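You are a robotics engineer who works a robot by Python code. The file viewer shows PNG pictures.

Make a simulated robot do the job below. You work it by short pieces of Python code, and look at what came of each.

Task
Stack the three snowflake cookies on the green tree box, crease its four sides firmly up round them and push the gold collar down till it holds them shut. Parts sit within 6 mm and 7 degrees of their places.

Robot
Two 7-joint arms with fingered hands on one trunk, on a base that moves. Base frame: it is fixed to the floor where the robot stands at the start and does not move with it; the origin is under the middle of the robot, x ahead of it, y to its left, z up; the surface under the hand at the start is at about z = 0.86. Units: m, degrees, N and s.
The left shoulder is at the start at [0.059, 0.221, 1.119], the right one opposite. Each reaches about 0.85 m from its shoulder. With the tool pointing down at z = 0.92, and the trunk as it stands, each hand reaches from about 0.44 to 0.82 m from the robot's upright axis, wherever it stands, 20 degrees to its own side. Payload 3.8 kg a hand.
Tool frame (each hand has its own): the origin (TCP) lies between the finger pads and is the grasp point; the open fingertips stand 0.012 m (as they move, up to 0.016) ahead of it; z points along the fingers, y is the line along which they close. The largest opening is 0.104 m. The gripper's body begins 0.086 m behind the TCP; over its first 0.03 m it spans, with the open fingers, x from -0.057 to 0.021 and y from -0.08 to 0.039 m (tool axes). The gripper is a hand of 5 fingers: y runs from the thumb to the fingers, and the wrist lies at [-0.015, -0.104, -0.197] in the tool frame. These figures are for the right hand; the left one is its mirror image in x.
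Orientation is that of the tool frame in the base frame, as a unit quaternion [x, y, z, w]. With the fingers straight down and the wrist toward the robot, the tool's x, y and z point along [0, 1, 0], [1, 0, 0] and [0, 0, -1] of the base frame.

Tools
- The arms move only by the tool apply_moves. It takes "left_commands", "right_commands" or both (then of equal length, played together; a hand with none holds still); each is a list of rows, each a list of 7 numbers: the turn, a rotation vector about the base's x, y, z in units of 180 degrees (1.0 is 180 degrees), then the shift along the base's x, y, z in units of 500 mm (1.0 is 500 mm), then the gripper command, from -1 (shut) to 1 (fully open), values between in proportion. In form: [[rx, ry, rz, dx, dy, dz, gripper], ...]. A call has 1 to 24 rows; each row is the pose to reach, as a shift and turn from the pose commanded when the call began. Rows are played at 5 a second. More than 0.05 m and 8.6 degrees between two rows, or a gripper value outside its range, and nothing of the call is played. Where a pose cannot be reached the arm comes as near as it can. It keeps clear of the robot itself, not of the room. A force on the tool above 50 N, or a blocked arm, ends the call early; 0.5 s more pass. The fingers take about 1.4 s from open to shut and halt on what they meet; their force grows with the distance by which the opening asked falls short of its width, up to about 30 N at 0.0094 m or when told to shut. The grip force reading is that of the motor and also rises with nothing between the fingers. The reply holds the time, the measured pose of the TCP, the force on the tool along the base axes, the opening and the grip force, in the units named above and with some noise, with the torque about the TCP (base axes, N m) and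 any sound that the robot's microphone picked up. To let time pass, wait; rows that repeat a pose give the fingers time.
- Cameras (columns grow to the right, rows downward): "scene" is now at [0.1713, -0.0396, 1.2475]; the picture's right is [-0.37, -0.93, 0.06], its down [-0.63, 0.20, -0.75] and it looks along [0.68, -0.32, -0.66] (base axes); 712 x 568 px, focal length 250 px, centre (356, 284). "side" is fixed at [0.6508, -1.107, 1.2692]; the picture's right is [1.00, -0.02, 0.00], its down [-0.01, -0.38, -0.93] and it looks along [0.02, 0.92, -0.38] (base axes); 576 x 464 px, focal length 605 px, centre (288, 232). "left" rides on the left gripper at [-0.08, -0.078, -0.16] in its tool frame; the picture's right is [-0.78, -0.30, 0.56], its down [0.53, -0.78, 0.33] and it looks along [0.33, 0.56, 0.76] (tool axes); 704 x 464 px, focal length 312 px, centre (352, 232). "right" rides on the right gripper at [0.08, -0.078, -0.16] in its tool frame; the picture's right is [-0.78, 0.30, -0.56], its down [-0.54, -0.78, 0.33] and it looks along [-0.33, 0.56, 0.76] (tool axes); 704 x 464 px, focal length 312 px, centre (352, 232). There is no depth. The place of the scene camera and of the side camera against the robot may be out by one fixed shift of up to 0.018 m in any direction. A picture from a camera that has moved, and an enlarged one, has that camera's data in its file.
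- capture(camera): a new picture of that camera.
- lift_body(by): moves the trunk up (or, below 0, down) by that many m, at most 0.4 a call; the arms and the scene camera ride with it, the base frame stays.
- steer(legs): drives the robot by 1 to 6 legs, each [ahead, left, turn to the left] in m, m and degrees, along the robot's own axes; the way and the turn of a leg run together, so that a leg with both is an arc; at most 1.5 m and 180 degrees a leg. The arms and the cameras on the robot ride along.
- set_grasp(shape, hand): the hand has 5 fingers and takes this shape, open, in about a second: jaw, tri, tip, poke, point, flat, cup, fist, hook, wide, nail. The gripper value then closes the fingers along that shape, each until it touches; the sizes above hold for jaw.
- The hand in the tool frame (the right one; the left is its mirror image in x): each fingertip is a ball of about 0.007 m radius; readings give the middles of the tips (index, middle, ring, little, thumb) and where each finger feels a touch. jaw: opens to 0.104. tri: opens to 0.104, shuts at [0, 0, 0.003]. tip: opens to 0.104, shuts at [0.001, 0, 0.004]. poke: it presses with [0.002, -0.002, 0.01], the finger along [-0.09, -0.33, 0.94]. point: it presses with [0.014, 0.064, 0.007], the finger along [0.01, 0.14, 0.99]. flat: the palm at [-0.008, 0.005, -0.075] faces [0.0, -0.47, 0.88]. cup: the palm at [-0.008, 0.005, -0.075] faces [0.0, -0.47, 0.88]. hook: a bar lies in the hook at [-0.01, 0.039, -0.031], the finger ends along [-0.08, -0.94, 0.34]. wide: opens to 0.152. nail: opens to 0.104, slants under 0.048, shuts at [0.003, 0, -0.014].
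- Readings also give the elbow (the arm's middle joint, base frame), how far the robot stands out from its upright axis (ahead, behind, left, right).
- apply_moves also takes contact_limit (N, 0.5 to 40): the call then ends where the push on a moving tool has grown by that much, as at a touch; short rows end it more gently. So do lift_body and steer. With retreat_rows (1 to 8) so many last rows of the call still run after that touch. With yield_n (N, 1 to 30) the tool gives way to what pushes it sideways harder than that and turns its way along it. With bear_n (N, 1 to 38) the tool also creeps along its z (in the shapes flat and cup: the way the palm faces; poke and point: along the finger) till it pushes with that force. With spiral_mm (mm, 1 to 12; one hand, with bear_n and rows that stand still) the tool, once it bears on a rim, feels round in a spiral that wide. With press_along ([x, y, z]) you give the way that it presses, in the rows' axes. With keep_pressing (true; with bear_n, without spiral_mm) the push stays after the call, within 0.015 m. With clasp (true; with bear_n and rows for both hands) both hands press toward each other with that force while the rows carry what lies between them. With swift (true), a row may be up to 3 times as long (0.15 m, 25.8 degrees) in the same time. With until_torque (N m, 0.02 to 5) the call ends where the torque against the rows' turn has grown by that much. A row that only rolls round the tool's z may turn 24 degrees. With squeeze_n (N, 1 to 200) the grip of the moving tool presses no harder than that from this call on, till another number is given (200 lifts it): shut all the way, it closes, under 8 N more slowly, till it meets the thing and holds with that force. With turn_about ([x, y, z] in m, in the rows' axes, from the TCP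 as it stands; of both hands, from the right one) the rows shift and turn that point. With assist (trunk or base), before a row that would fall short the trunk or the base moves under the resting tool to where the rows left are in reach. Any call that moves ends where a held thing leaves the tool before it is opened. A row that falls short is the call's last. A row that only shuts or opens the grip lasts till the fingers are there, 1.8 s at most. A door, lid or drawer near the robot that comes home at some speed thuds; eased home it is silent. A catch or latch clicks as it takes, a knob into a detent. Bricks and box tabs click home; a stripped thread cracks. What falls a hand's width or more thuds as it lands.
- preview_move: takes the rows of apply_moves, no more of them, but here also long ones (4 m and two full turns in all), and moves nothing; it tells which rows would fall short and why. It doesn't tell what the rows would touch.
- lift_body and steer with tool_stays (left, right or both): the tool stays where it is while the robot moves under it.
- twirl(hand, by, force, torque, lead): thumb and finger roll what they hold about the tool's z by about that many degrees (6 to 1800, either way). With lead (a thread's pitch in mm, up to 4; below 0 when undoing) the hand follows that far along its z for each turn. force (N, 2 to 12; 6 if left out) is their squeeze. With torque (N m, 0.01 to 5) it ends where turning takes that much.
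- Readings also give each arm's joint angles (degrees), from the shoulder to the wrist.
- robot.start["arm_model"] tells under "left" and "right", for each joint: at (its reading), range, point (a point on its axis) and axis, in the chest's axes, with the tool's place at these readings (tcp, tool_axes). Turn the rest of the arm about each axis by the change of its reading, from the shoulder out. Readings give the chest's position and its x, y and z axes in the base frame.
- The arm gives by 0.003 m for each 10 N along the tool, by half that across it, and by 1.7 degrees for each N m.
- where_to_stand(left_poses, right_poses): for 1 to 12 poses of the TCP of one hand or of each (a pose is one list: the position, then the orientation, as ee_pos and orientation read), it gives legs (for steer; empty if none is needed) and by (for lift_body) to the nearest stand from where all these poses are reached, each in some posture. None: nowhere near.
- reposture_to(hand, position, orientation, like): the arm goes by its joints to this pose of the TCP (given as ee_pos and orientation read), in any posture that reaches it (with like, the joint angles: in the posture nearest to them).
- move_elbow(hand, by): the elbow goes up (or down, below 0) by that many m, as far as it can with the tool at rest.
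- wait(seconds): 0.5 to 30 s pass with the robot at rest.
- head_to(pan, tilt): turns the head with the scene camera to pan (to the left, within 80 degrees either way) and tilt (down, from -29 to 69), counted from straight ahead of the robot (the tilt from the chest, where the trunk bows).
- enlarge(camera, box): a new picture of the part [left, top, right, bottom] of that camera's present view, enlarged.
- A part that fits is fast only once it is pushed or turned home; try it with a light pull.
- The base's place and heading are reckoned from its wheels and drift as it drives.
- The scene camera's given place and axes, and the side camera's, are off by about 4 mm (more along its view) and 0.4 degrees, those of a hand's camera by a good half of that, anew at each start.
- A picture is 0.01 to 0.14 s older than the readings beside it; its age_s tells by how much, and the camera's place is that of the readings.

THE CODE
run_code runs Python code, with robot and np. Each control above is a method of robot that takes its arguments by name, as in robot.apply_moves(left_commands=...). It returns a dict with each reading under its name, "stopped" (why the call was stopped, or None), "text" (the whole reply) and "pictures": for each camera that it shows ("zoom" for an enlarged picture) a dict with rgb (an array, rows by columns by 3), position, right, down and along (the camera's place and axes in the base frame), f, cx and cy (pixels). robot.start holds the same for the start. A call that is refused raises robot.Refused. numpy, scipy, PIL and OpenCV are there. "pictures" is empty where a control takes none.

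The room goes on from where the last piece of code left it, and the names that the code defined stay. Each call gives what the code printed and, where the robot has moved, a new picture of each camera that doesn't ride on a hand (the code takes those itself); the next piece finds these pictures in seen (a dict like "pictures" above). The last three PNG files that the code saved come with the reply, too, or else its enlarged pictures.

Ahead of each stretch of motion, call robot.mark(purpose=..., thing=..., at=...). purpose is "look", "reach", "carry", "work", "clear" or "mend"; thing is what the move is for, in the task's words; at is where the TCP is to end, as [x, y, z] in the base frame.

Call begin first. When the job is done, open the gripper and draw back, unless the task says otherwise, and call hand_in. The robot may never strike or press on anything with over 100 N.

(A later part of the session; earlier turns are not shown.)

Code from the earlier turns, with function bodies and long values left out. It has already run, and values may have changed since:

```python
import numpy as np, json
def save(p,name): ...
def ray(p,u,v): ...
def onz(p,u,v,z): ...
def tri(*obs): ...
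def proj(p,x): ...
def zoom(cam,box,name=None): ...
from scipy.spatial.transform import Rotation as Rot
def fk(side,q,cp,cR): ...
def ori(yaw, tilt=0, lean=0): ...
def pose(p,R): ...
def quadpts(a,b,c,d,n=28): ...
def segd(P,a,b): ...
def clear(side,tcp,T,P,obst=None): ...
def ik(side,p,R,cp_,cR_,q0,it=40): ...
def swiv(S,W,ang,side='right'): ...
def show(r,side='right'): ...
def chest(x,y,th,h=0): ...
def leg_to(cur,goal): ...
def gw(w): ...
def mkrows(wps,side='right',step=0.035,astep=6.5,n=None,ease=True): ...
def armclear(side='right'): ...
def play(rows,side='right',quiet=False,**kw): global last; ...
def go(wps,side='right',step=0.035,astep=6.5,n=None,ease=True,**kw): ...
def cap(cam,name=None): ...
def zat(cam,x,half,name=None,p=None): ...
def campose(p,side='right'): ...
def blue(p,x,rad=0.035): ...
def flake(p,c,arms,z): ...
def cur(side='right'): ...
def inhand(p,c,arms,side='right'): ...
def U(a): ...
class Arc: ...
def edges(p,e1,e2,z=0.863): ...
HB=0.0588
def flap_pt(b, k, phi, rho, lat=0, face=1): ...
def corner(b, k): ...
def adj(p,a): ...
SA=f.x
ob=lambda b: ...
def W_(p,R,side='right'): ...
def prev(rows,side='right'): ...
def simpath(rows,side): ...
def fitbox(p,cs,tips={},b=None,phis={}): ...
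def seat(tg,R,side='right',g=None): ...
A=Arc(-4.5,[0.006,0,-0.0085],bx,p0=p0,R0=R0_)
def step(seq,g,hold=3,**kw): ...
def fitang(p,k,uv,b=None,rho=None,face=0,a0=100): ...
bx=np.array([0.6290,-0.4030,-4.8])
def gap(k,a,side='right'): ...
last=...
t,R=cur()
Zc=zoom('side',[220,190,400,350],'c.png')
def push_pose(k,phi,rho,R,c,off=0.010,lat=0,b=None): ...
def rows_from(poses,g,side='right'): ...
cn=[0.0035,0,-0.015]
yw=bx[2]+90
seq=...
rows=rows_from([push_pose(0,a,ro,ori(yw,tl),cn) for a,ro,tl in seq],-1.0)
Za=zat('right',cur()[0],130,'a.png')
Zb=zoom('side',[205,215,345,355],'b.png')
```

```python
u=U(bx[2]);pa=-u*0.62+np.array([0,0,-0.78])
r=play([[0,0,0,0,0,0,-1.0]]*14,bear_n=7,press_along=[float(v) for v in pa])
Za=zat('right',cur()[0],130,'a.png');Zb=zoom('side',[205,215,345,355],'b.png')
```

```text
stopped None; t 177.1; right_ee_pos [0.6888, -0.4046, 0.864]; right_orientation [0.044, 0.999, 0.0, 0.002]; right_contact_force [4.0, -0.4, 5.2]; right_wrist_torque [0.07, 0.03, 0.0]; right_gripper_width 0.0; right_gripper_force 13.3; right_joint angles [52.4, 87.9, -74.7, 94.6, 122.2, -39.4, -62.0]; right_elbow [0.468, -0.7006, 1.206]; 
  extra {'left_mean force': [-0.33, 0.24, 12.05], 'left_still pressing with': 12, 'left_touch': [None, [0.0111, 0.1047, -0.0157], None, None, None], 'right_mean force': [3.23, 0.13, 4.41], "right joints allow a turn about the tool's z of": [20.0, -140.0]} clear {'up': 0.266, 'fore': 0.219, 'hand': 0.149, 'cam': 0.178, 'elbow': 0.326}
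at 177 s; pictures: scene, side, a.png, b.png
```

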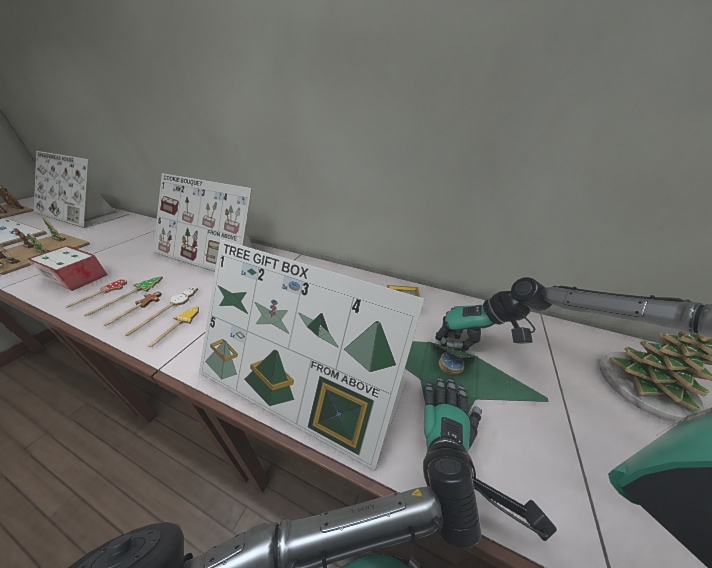

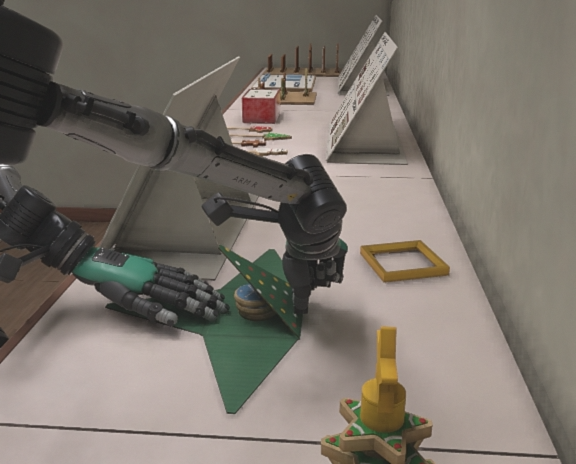

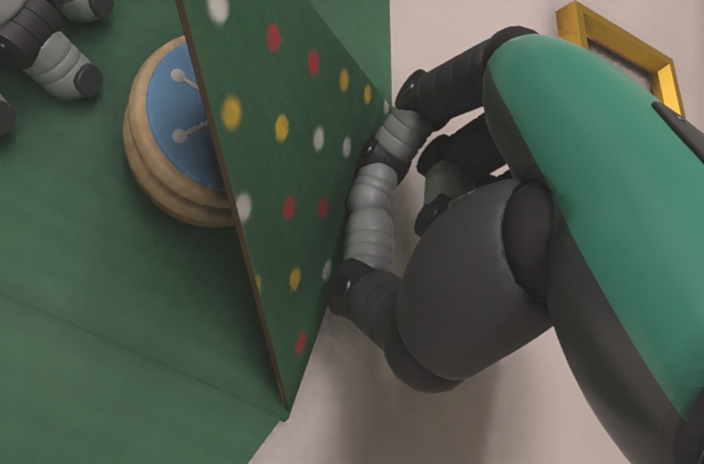

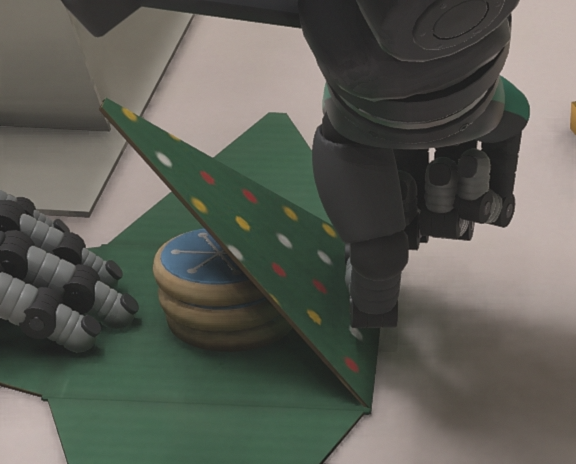

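```python
r=play([[0,0,0,0,0,0,-1.0]]*12,bear_n=11,press_along=[float(v) for v in pa])
Za=zoom('side',[205,215,345,355],'a.png')
p,R=cur()
robot.mark(purpose='clear',thing='green tree box side',at=list(map(float,p+u*0.055+[0,0,0.03])))
rows=[[0,0,0,*((u*a+[0,0,b])/.5),-1.0] for a,b in ((0.001,0.002),(0.002,0.004),(0.004,0.006),(0.007,0.008),(0.012,0.011),(0.02,0.015),(0.032,0.02),(0.045,0.026),(0.055,0.03))]
r=play(rows)
Zb=cap('right','b.png');Zc=zoom('side',[220,190,400,350],'c.png')
```

```text
stopped None; t 179.9; right_ee_pos [0.6868, -0.4044, 0.8631]; right_orientation [0.044, 0.999, 0.0, 0.002]; right_contact_force [5.7, -0.5, 9.8]; right_wrist_torque [0.01, 0.12, 0.02]; right_gripper_width 0.0; right_gripper_force 13.0; right_joint angles [52.2, 88.0, -74.7, 94.9, 122.2, -39.0, -62.0]; right_elbow [0.4692, -0.7016, 1.2054]; 
  extra {'left_mean force': [-0.2, 0.32, 12.23], 'left_still pressing with': 12, 'left_touch': [None, [0.0099, 0.1048, -0.0152], None, None, None], 'right_mean force': [5.19, -0.78, 9.01], 'right_touch': [[0.0038, 0.0001, -0.0108], None, None, None, None], "right joints allow a turn about the tool's z of": [20.0, -140.0]} clear {'up': 0.266, 'fore': 0.218, 'hand': 0.148, 'cam': 0.177, 'elbow': 0.327}
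stopped None; t 182.2; right_ee_pos [0.7381, -0.4079, 0.8868]; right_orientation [0.042, 0.999, -0.002, 0.002]; right_contact_force [0.0, 0.3, 0.6]; right_wrist_torque [-0.02, 0.0, 0.05]; right_gripper_width 0.0; right_gripper_force 12.3; right_joint angles [55.6, 82.1, -70.6, 82.2, 122.4, -49.4, -64.7]; right_elbow [0.4832, -0.6859, 1.1927]; 
  extra {'left_still pressing with': 12, 'left_touch': [None, [0.0101, 0.1052, -0.0151], None, None, None], "right joints allow a turn about the tool's z of": [30.0, -120.0]} clear {'up': 0.258, 'fore': 0.24, 'hand': 0.198, 'cam': 0.199, 'elbow': 0.303}
at 182 s; pictures: scene, side, a.png, b.png, c.png
```

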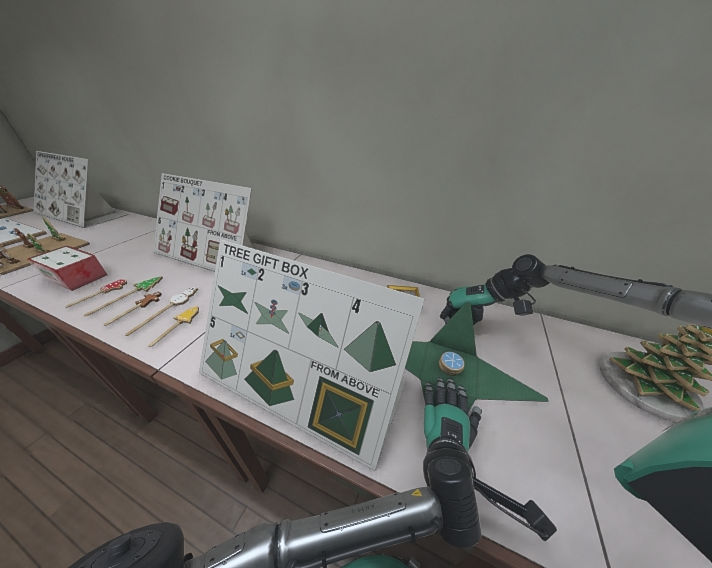

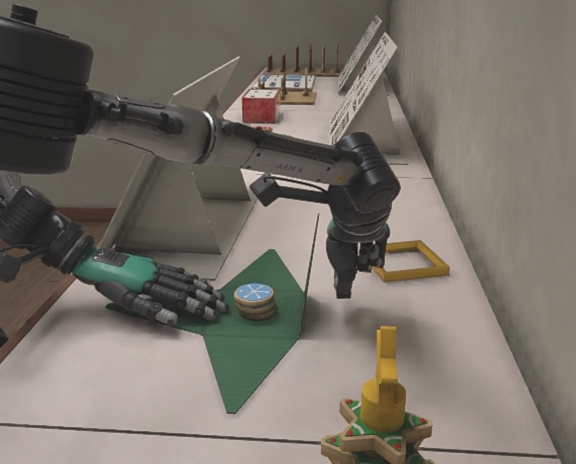

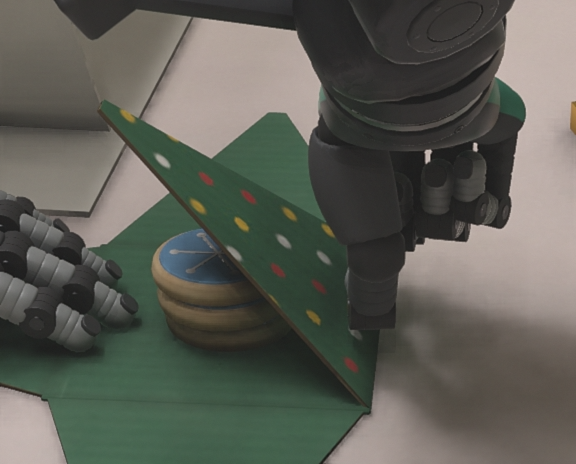

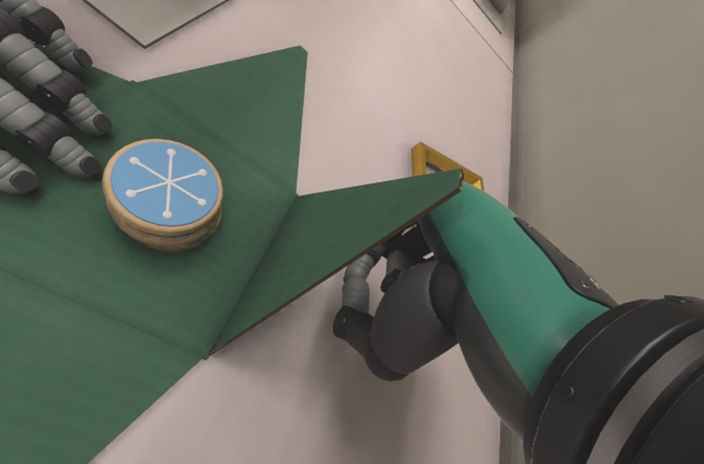

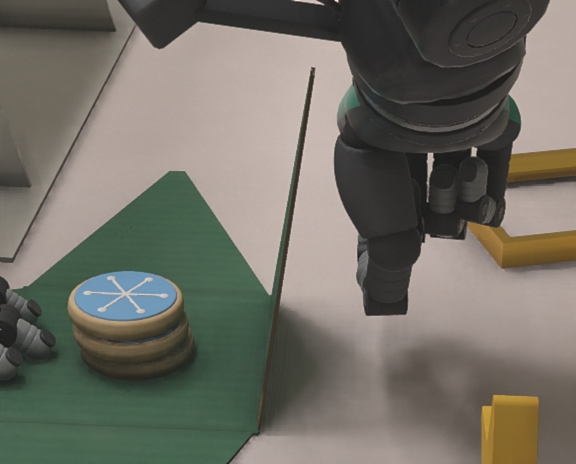

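```python
print('rest',fitang(Zb,0,(461,180),a0=82))
robot.mark(purpose='reach',thing='green tree box side',at=[0.685,-0.25,0.854])
wp=[([0.752,-0.37,0.915],ori(78),gw(0.015)),([0.745,-0.29,0.925],ori(55),gw(0.032)),([0.715,-0.25,0.915],ori(32),gw(0.036))]
rows=mkrows(wp,step=0.03);print(prev(rows))
for o in simpath(rows,'right')[1::2]: print(o)
if min(o[4] for o in simpath(rows,'right'))>0.02:
    play(rows,squeeze_n=13);R14=cap('right','a.png')
```

```text
rest (np.float64(82.6), array([ 1.5, -1.3]))
every row is in reach
right fingertips at the last pose, as now bent (base frame): [[0.717, -0.245, 0.931], [0.717, -0.259, 0.976], [0.725, -0.274, 0.983], [0.73, -0.285, 0.988], [0.71, -0.252, 0.933]]
(array([ 0.75 , -0.381,  0.91 ]), array([ 0.49, -0.67,  1.19]), np.float64(0.0), 'cam', np.float64(0.171))
(array([ 0.751, -0.34 ,  0.921]), array([ 0.5 , -0.66,  1.19]), np.float64(0.0), 'cam', np.float64(0.127))
(array([ 0.746, -0.296,  0.925]), array([ 0.51, -0.65,  1.18]), np.float64(0.0), 'cam', np.float64(0.093))
(array([ 0.736, -0.269,  0.923]), array([ 0.51, -0.63,  1.18]), np.float64(0.0), 'cam', np.float64(0.076))
(array([ 0.721, -0.253,  0.918]), array([ 0.52, -0.62,  1.17]), np.float64(0.0), 'cam', np.float64(0.063))
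stopped None; t 184.8; right_ee_pos [0.7143, -0.2508, 0.9189]; right_orientation [0.484, 0.875, 0.002, 0.001]; right_contact_force [-0.1, 0.1, 0.7]; right_wrist_torque [-0.01, -0.03, 0.0]; right_gripper_width 0.0349; right_gripper_force 0.0; right_joint angles [64.9, 67.8, -74.3, 103.5, 47.9, -55.9, 52.9]; right_elbow [0.5158, -0.6241, 1.1663]; 
  extra {'left_still pressing with': 12, 'left_touch': [None, [0.0101, 0.1046, -0.0152], None, None, None], "right joints allow a turn about the tool's z of": [160.0, -140.0]} clear {'up': 0.223, 'fore': 0.055, 'hand': 0.063, 'cam': 0.057, 'elbow': 0.237}
at 185 s; pictures: scene, side, a.png
```

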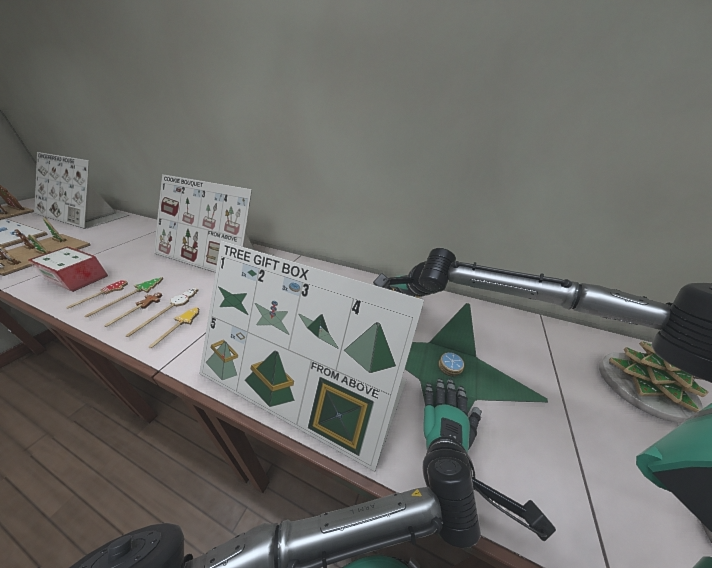

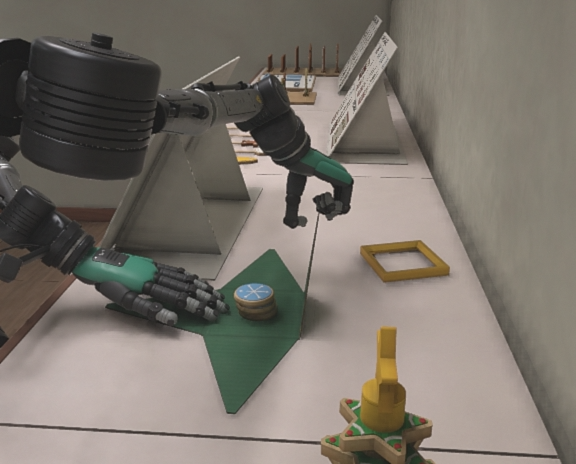

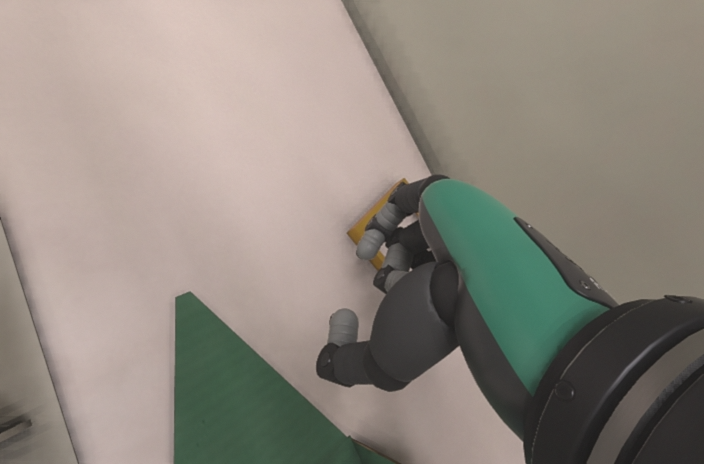

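```python
robot.mark(purpose='carry',thing='green tree box',at=[0.525,-0.43,0.823])
print(cur('left')[0])
rows=[[0,0,0,0,0,0,1.0]]*3+[[0,0,0,0,-0.003*i/.5,0,1.0] for i in range(1,6)]
r=play(rows,'left',bear_n=6,press_along=[0,0,-1],keep_pressing=True)
print(r['left_fingertips'])
R15=cap('right','a.png');print(onz(R14,183,294,0.863));Zb=zoom('side',[130,230,370,425],'b.png')
```

```text
[ 0.487  -0.4054  0.8208]
stopped None; t 186.9; left_ee_pos [0.4863, -0.416, 0.8261]; left_orientation [0.728, 0.676, 0.081, 0.083]; left_contact_force [-0.1, 3.0, 7.9]; left_wrist_torque [-0.11, -0.69, 0.24]; left_gripper_width 0.0001; left_gripper_force 0.0; left_joint angles [41.9, -11.1, -96.7, 86.8, -5.6, -66.9, 65.8]; left_elbow [0.1657, -0.1125, 1.0056]; 
  extra {'left_still pressing with': 6, 'left_touch': [None, [0.0103, 0.1026, -0.0131], None, None, None], "left joints allow a turn about the tool's z of": [60.0, -10.0]} clear {'up': 0.206, 'fore': 0.079, 'hand': 0.056, 'cam': 0.093, 'elbow': 0.196}
[[-0.0108, 0.0974, -0.0253], [0.0111, 0.1043, -0.0178], [0.0317, 0.0985, -0.0245], [0.055, 0.0751, -0.037], [-0.0402, 0.0561, -0.0466]]
[ 0.6472 -0.204   0.863 ]
at 187 s; pictures: scene, side, a.png, b.png
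```

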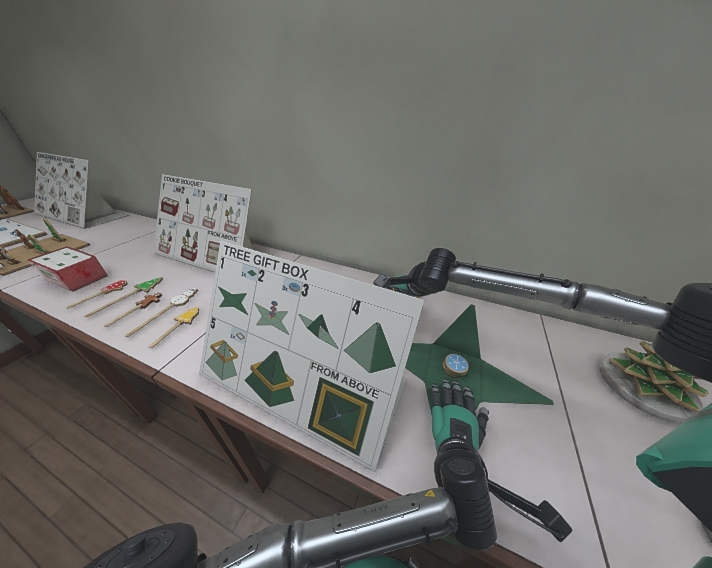

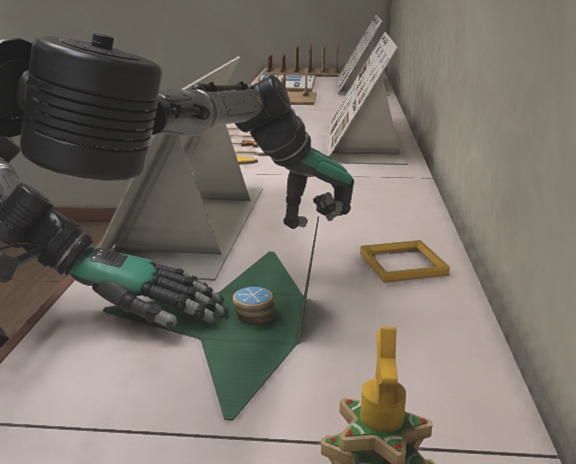

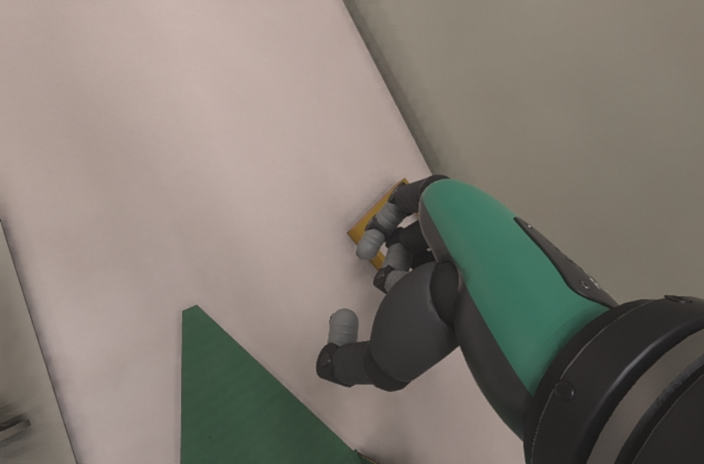

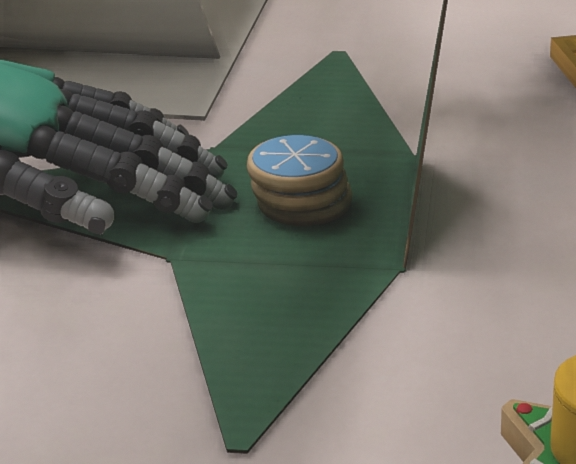

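```python
n=12;ss=[0.5-0.5*np.cos(np.pi*i/n) for i in range(1,n+1)]
r=play([[0,0,0,0.041*a/.5,-0.018*a/.5,0,1.0] for a in ss],'left',bear_n=6,press_along=[0,0,-1],keep_pressing=True)
robot.mark(purpose='work',thing='green tree box',at=r['left_ee_pos'])
r=play([[0,0,0,0,0,0,1.0]]*5,'left',bear_n=12,press_along=[0,0,-1],keep_pressing=True)
R15=cap('right','a.png');Zb=zoom('side',[150,230,390,440],'b.png')
```

```text
stopped None; t 189.7; left_ee_pos [0.5226, -0.4332, 0.824]; left_orientation [0.73, 0.674, 0.08, 0.081]; left_contact_force [-1.9, 1.3, 5.1]; left_wrist_torque [0.01, -0.53, 0.04]; left_gripper_width 0.0001; left_gripper_force 0.0; left_joint angles [55.0, -20.2, -104.9, 75.9, 6.1, -62.4, 75.5]; left_elbow [0.2187, -0.1257, 1.0561]; 
  extra {'left_still pressing with': 6, 'left_touch': [None, [0.0112, 0.105, -0.0151], None, None, None], 'left hand out of reach, approached as far as the arm can': "row 10 (row 10: the arm would meet the robot's body; short by 0.002 m and 0.0 degrees)", "left joints allow a turn about the tool's z of": [50.0, 0.0]} clear {'up': 0.185, 'fore': 0.06, 'hand': 0.07, 'cam': 0.104, 'elbow': 0.175}
stopped None; t 190.2; left_ee_pos [0.5222, -0.433, 0.822]; left_orientation [0.731, 0.673, 0.081, 0.082]; left_contact_force [-1.9, 1.4, 6.3]; left_wrist_torque [-0.04, -0.66, 0.08]; left_gripper_width 0.0001; left_gripper_force 0.1; left_joint angles [56.9, -20.8, -106.8, 75.7, 7.3, -62.1, 77.9]; left_elbow [0.2233, -0.123, 1.0615]; 
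  extra {'left_still pressing with': 12, 'left_touch': [None, [0.0119, 0.1061, -0.0163], None, None, None], 'left hand out of reach, approached as far as the arm can': "row 1 (row 1: the arm would meet the robot's body; short by 0.0 m and 0.0 degrees)", "left joints allow a turn about the tool's z of": [50.0, 0.0]} clear {'up': 0.184, 'fore': 0.06, 'hand': 0.071, 'cam': 0.104, 'elbow': 0.174}
at 190 s; pictures: scene, side, a.png, b.png
```

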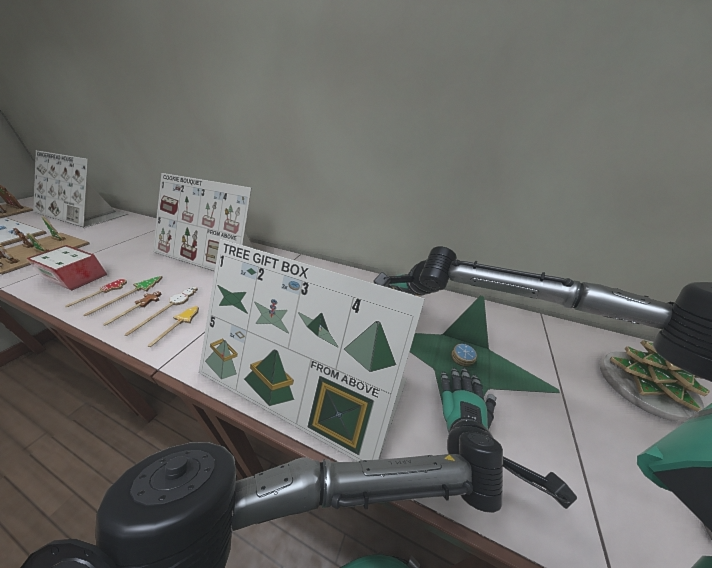

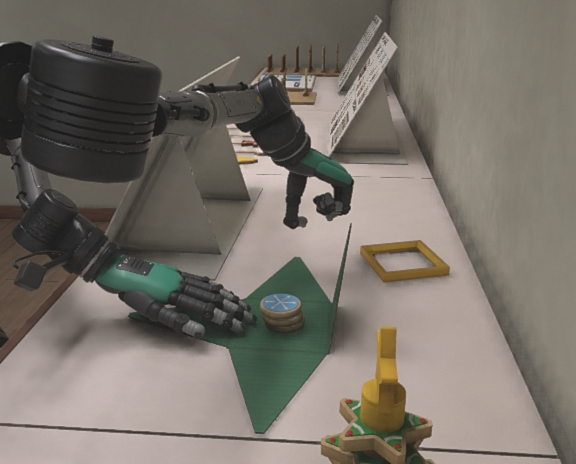

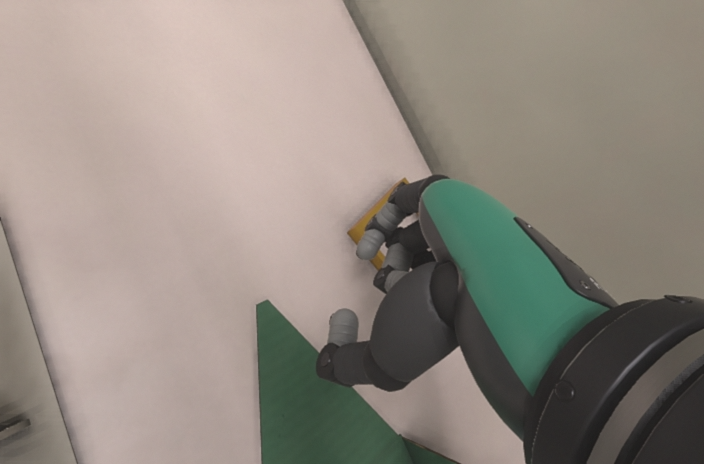

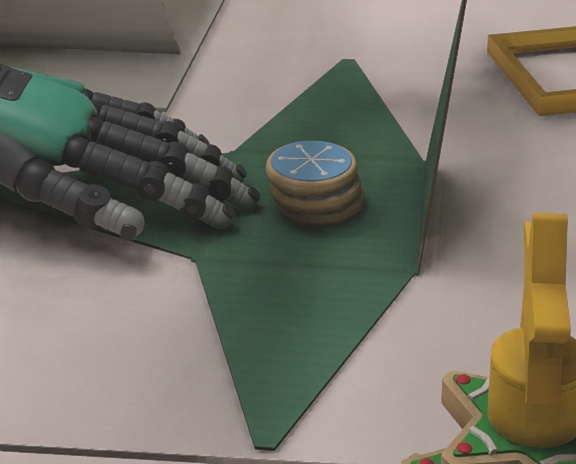

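```python
ap,an,ha=edges(R15,[(262,463),(257,306)],[(401,434),(269,300)],0.863);print(ap,an,ha,onz(R15,401,434,0.863))
FLc=onz(R15,401,434,0.863);bx=np.array([*(ap-U(an)*0.2105)[:2],an-90]);print(bx,(FLc-U(an-45)*HB*2**.5))
yawL=18
for yw_ in (12,18,25):
    tg_=ap-U(an)*0.025
    rows=mkrows([([tg_[0],tg_[1],0.854],ori(yw_),gw(0.036))],step=0.02)
    p0,R0_=cur();q,e,F=ik('right',[tg_[0],tg_[1],0.854],ori(yw_),np.array(last['chest position']),np.array(last['chest axes']).T,last['right_joint angles'],60)
    print(yw_,F[2][5].round(3),{a:round(float(b),3) for a,b in clear('right',*F).items()})
```

```text
[ 0.6882 -0.2222  0.863 ] 83.58039967606972 21.543496088558502 [ 0.73   -0.3771  0.863 ]
[ 0.6646 -0.4314 -6.4196] [ 0.665  -0.4289  0.863 ]
12 [ 0.586 -0.283  1.051] {'up': 0.205, 'fore': 0.034, 'hand': 0.044, 'cam': 0.044}
18 [ 0.591 -0.294  1.051] {'up': 0.21, 'fore': 0.039, 'hand': 0.049, 'cam': 0.037}
25 [ 0.597 -0.305  1.051] {'up': 0.216, 'fore': 0.047, 'hand': 0.056, 'cam': 0.028}
at 190 s; pictures: none, as the robot has not moved
```

```python
tg_=ap-U(an)*0.025
robot.mark(purpose='reach',thing='green tree box side',at=[float(tg_[0]),float(tg_[1]),0.854])
rows=mkrows([([tg_[0]+0.012,tg_[1],0.885],ori(10),gw(0.034)),([tg_[0],tg_[1],0.863],ori(0),gw(0.034))],step=0.02,astep=5);print(prev(rows))
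r=play(rows)
R12=cap('right','a.png');ZA9=zat('right',campose(R12)[0]+[0,0,0.0],70,'b.png',R12)
Zc=zoom('side',[140,60,340,260],'c.png')
```

```text
every row is in reach
right fingertips at the last pose, as now bent (base frame): [[0.711, -0.244, 0.874], [0.682, -0.254, 0.908], [0.679, -0.271, 0.917], [0.678, -0.282, 0.923], [0.661, -0.244, 0.876]]
stopped None; t 192.2; right_ee_pos [0.686, -0.2432, 0.8613]; right_orientation [0.71, 0.704, 0.002, 0.001]; right_contact_force [-0.8, 0.5, -0.1]; right_wrist_torque [0.01, -0.03, 0.02]; right_gripper_width 0.0349; right_gripper_force 0.0; right_joint angles [60.7, 56.4, -77.2, 102.4, 31.1, -78.6, 92.9]; right_elbow [0.5268, -0.5767, 1.1287]; 
  extra {'left_still pressing with': 12, 'left_touch': [[-0.0117, 0.0953, -0.0199], [0.0114, 0.1072, -0.0168], [0.0333, 0.0975, -0.0185], None, None], "right joints allow a turn about the tool's z of": [120.0, -190.0]} clear {'up': 0.189, 'fore': 0.021, 'hand': 0.028, 'cam': 0.056, 'elbow': 0.189}
at 192 s; pictures: scene, side, a.png, b.png, c.png
```

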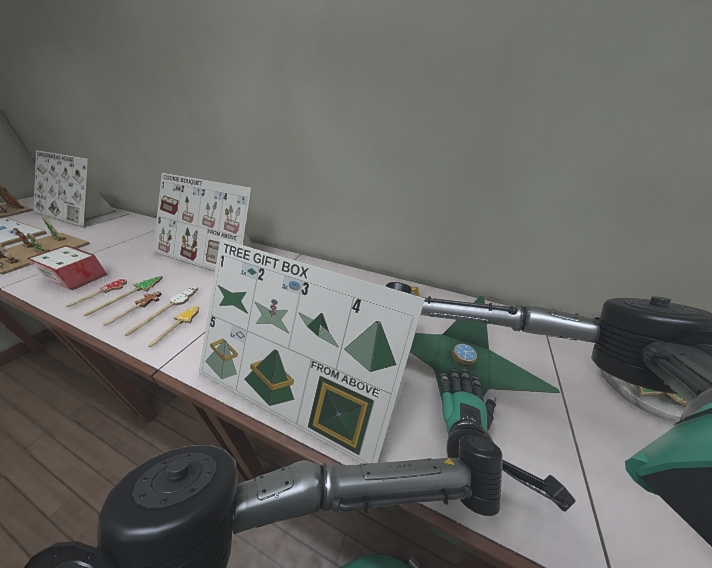

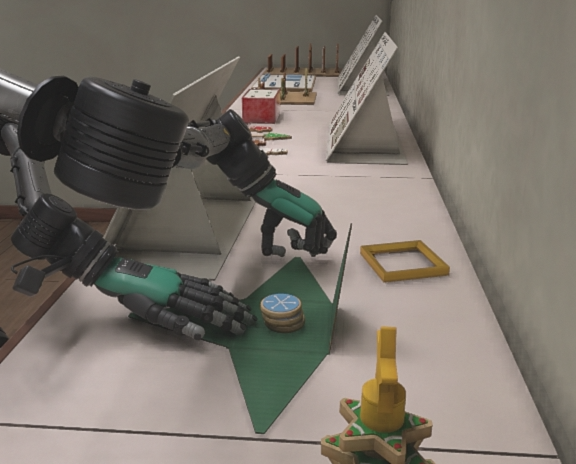

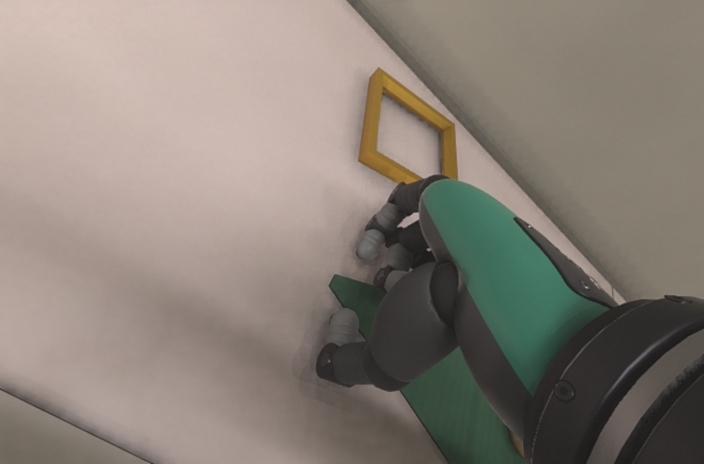

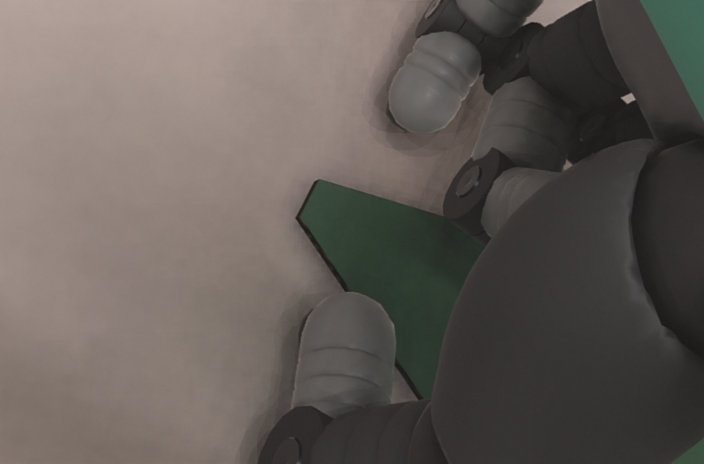

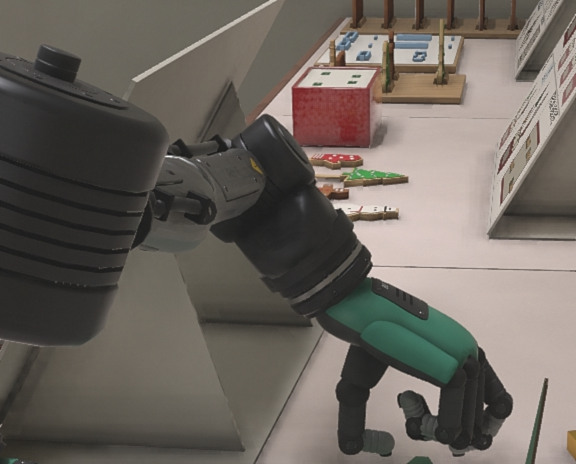

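```python
ap,an,ha=edges(ZA9,[(444,215),(318,180)],[(424,397),(300,217)],0.863);t,R=campose(ZA9);print(ap,an,ha,R.T@(ap-t))
tip=onz(ZA9,309,198.5,0.863);an=83.8;ap=tip+U(an)*0.0115;print(tip,ap)
def bite(tg,R,side='right',wd=0.034,press=10):
    r=seat(tg,R,side,gw(wd))
    r=play([[0,0,0,0,0,0,gw(wd)]]*4,side,bear_n=press,keep_pressing=True,quiet=True)
    r=play([[0,0,0,0,0,0,gw(0.008)]]*3,side,bear_n=press,squeeze_n=13,keep_pressing=True,quiet=True)
    print(r[side+'_gripper_width'],r[side+'_gripper_force'],r[side+'_contact_force'])
    r=play([[0,0,0,0,0,0,gw(0.008)]]*5,side,bear_n=4,squeeze_n=13)
    print(r[side+'_fingertips'])
    return r
robot.mark(purpose='work',thing='green tree box side',at=[0.685,-0.251,0.853])
r=bite(ap-U(an)*0.030,ori(0),press=11)
R12=cap('right');ZA9=zat('right',campose(R12)[0]+[0,0,0.008],45,'a.png',R12)
Zc=zoom('side',[255,220,345,290],'c.png')
```

```text
[ 0.6874 -0.2218  0.863 ] 84.21100040966357 21.374592357244403 [ 0.0217  0.0018 -0.0008]
[ 0.6862 -0.2323  0.863 ] [ 0.6875 -0.2208  0.863 ]
stopped stopped in row 5 (right hand): the force on the tool changed by as much as was asked; the commanded pose now lies on the row's line, as far along as the tool got; t 193.7; right_ee_pos [0.6861, -0.2535, 0.8543]; right_orientation [0.706, 0.708, 0.003, -0.004]; right_contact_force [0.5, -0.1, 1.7]; right_wrist_torque [0.0, -0.03, 0.01]; right_gripper_width 0.0347; right_gripper_force 0.0; right_joint angles [59.4, 58.1, -77.1, 103.0, 31.1, -76.4, 92.7]; right_elbow [0.5261, -0.5819, 1.1298]; 
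  extra {'left_still pressing with': 12, 'left_touch': [[-0.0118, 0.0939, -0.0193], [0.0096, 0.1052, -0.0155], [0.0329, 0.0957, -0.018], None, None], 'right_touch': [[0.0051, 0.0209, -0.0064], None, None, None, None], "right joints allow a turn about the tool's z of": [120.0, -210.0], 'stopped in row 5 (right hand)': "the force on the tool changed by as much as was asked; the commanded pose now lies on the row's line, as far along as the tool got"} clear {'up': 0.196, 'fore': 0.027, 'hand': 0.034, 'cam': 0.054, 'elbow': 0.198}
0.0221 13.5 [-2.1, -0.6, 11.2]
stopped None; t 197.6; right_ee_pos [0.6858, -0.2522, 0.8522]; right_orientation [0.705, 0.709, 0.002, -0.004]; right_contact_force [-0.4, 2.0, 3.8]; right_wrist_torque [0.02, -0.02, 0.04]; right_gripper_width 0.0198; right_gripper_force 13.4; right_joint angles [59.2, 58.0, -76.9, 102.8, 31.0, -76.2, 92.6]; right_elbow [0.521, -0.5837, 1.132]; 
  extra {'left_mean force': [1.27, 0.78, 12.51], 'left_still pressing with': 12, 'left_touch': [[-0.0116, 0.0939, -0.0182], [0.0108, 0.1052, -0.0151], None, None, None], 'right_mean force': [-0.55, 1.1, 5.29], 'right_touch': [[0.0003, 0.013, -0.0078], None, None, None, [-0.0005, -0.012, -0.0074]], "right joints allow a turn about the tool's z of": [120.0, -190.0]} clear {'up': 0.196, 'fore': 0.029, 'hand': 0.035, 'cam': 0.056, 'elbow': 0.197}
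[[0.0031, 0.0171, -0.0139], [-0.0078, -0.0019, -0.0597], [-0.0249, -0.0054, -0.0654], [-0.0372, -0.0055, -0.0697], [0.0034, -0.0186, -0.0146]]
at 198 s; pictures: scene, side, a.png, c.png
```

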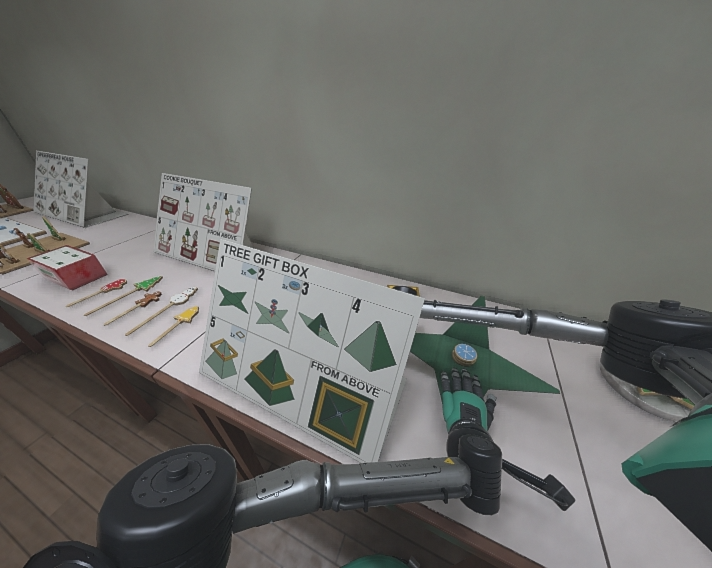

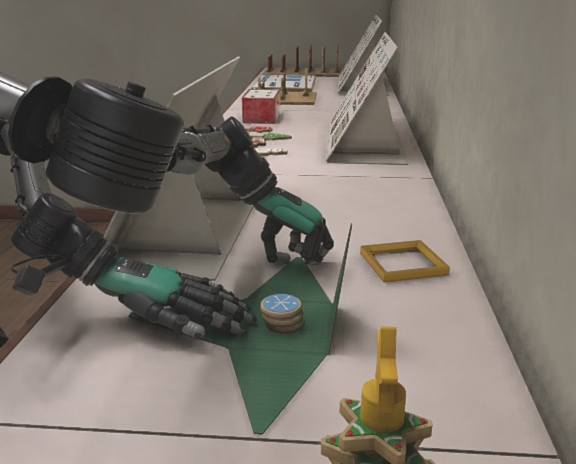

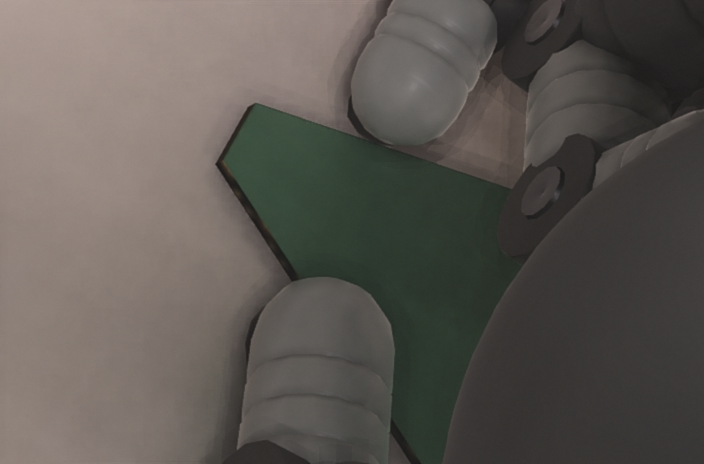

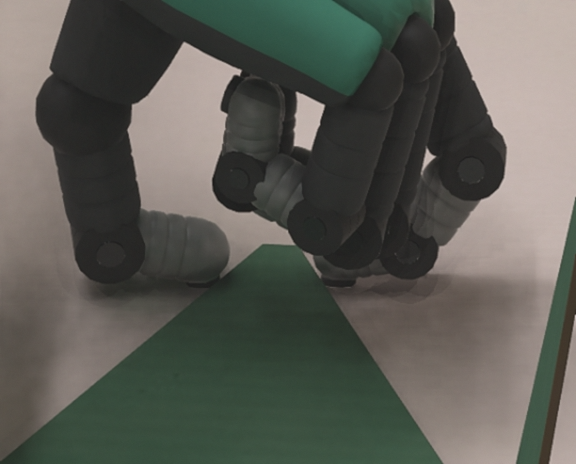

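```python
class Arc2(Arc):
    def pose(s_,phi,psi,dr=0):
        Rf=Rot.from_rotvec(s_.a*np.radians(phi));C=s_.H+Rf.apply(s_.C0-s_.H+s_.u*dr)
        sg=np.sign(s_.a@s_.R0[:,1])
        R=Rf.as_matrix()@s_.R0@Rot.from_euler('y',-sg*(phi-psi),degrees=True).as_matrix()
        return C-R@s_.c,R
bx=np.array([*(tip-U(83.8)*(HB+0.1385))[:2],-6.2]);print(bx)
p0,R0_=cur();p0=(p0+np.array(last['right_ee_pos']))/2
A=Arc2(83.8,[-0.001,0,-0.008],bx,p0=p0,R0=R0_);A.lastp=p0-[0,0,0.0012];print(A.C0-A.H)
seq=[(a,a) for a in (1,2.5,4.5,7,10,13.5,17.5,22,27,32,37,41)]+[(45,43)]
rows=A.rows(seq,gw(0.008));pv=prev(rows);print(pv);print(min(o[4] for o in simpath(rows,'right')))
robot.mark(purpose='work',thing='green tree box side',at=list(map(float,A.pose(135,30)[0])))
if 'every row' in pv:
    r=step(seq,gw(0.008),hold=0,squeeze_n=13);show(r);print(armclear())
Zb=zat('left',cur()[0]+[0,0,0.0],70,'b.png');Za=zat('right',cur()[0],90,'a.png')
```

```text
[ 0.6649 -0.4284 -6.2   ]
[ 0.0145  0.1164 -0.001 ]
every row is in reach
right fingertips at the last pose, as now bent (base frame): [[0.699, -0.289, 0.952], [0.677, -0.327, 0.976], [0.674, -0.344, 0.968], [0.673, -0.356, 0.964], [0.664, -0.289, 0.95]]
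0.027
(45, 43) stopped in row 13 (right hand): the held thing left the tool; the commanded pose is now the measured one [0.6843, -0.2808, 0.9344] F None L None 0.0048 13.0 None
stopped stopped in row 13 (right hand): the held thing left the tool; the commanded pose is now the measured one; t 200.7; right_ee_pos [0.6843, -0.2808, 0.9344]; right_orientation [0.659, 0.661, 0.279, -0.227]; right_contact_force [-0.6, 1.0, -0.5]; right_wrist_torque [0.0, 0.0, -0.03]; right_gripper_width 0.0048; right_gripper_force 13.0; right_joint angles [45.2, 87.3, -70.1, 121.3, 8.4, -34.7, 135.5]; right_elbow [0.4671, -0.7004, 1.2035]; 
{'up': 0.265, 'fore': 0.083, 'hand': 0.085, 'cam': 0.048, 'elbow': 0.325}
at 201 s; pictures: scene, side, b.png, a.png
```

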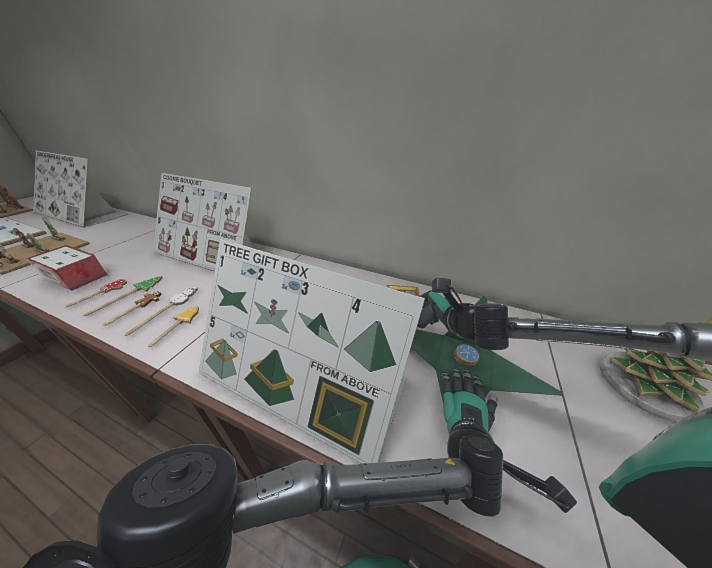

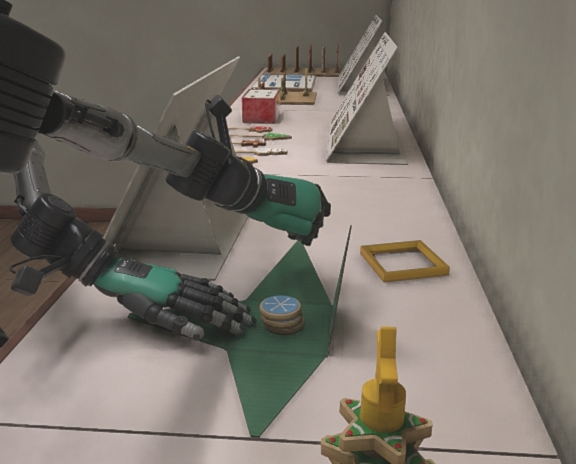

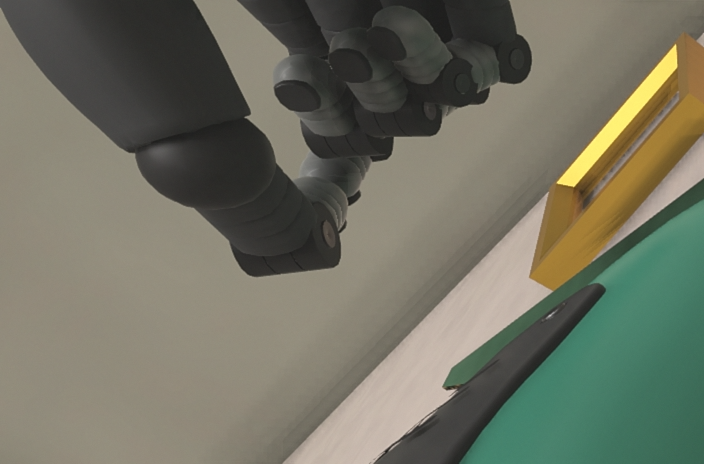

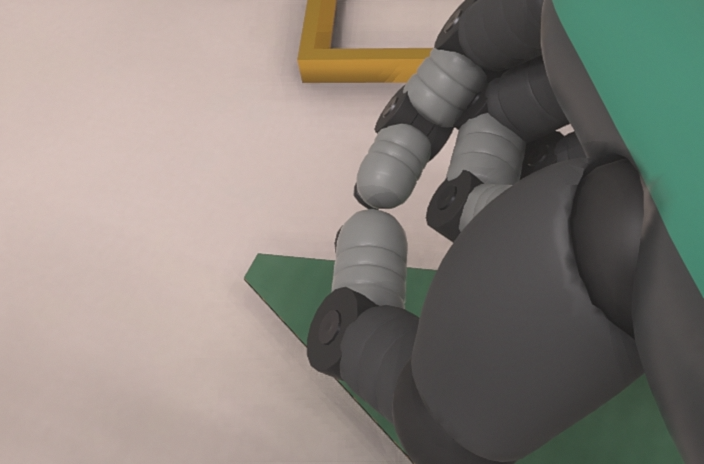

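```python
Zc=zoom('side',[200,215,380,445],'c.png')
print(tri((Za,252,266),(Zb,447,381)))
print(fitang(Za,1,(252,266),a0=10,face=1),fitang(Zb,1,(447,381),a0=10,face=1))
```

```text
(array([ 0.6897, -0.2415,  0.8892]), [0.0005, 0.0005])
(np.float64(13.1), array([-25.5,   0.4])) (np.float64(10.7), array([-11.6,  18.6]))
at 201 s; pictures: c.png
```

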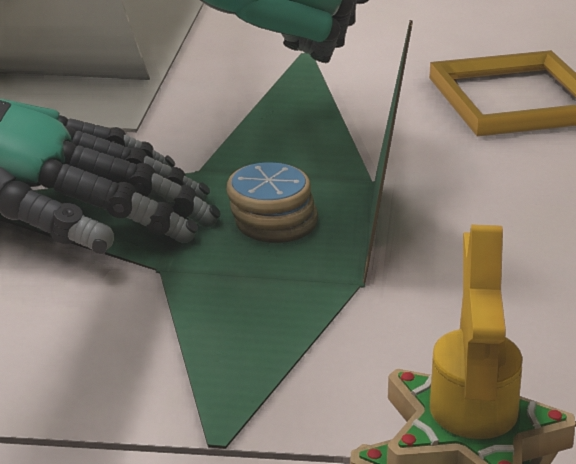

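```python
SB=SA+np.array([0.001,-0.004,0,0,0,0])
LF=0.139
bS,e=fitbox(adj(Zc,SB),{2:(159,271),3:(363,287),1:(200,173)},{3:(217,445)});print(bS,e,flap_pt(bS,1,11,LF))
tipL=np.array([0.6897,-0.2415,0.889]);bx=np.array([*(tipL-U(bS[2]+90)*(HB+0.1385*np.cos(np.radians(11))))[:2],bS[2]]);print(bx)
uL=U(bx[2]+90);cL=tipL-uL*0.021
robot.mark(purpose='mend',thing='green tree box side',at=[float(cL[0]),float(cL[1]),0.856])
wp=[([cL[0],cL[1]-0.008,0.91],ori(0,22),gw(0.044)),([cL[0],cL[1]-0.003,0.878],ori(0,10),gw(0.044)),([cL[0],cL[1]-0.002,0.857],ori(0,8),gw(0.044))]
rows=mkrows(wp,step=0.02);print(prev(rows),min(o[4] for o in simpath(rows,'right')))
r=play(rows)
Za=zat('right',cur()[0]+[0,0,0.01],80,'a.png')
```

```text
[ 0.6623 -0.4415 -8.1123] [ 1.3  1.  -0.4  0.1 -0.5  0.9 -0.4 -1.1] [ 0.6898 -0.2484  0.8895]
[ 0.6622 -0.4343 -8.1123]
every row is in reach
right fingertips at the last pose, as now bent (base frame): [[0.694, -0.262, 0.874], [0.683, -0.28, 0.906], [0.68, -0.297, 0.911], [0.679, -0.309, 0.916], [0.679, -0.264, 0.875]] 0.03
stopped None; t 202.8; right_ee_pos [0.6862, -0.2649, 0.8584]; right_orientation [0.704, 0.707, 0.051, -0.047]; right_contact_force [0.2, 0.3, -0.7]; right_wrist_torque [0.01, 0.01, 0.01]; right_gripper_width 0.0436; right_gripper_force 0.1; right_joint angles [52.9, 64.4, -71.5, 107.7, 29.1, -68.6, 96.1]; right_elbow [0.5122, -0.6182, 1.1334]; 
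  extra {'left_still pressing with': 12, 'left_touch': [None, [0.0108, 0.1049, -0.0166], None, None, None], "right joints allow a turn about the tool's z of": [110.0, -50.0]} clear {'up': 0.22, 'fore': 0.038, 'hand': 0.044, 'cam': 0.057, 'elbow': 0.232}
at 203 s; pictures: scene, side, a.png
```

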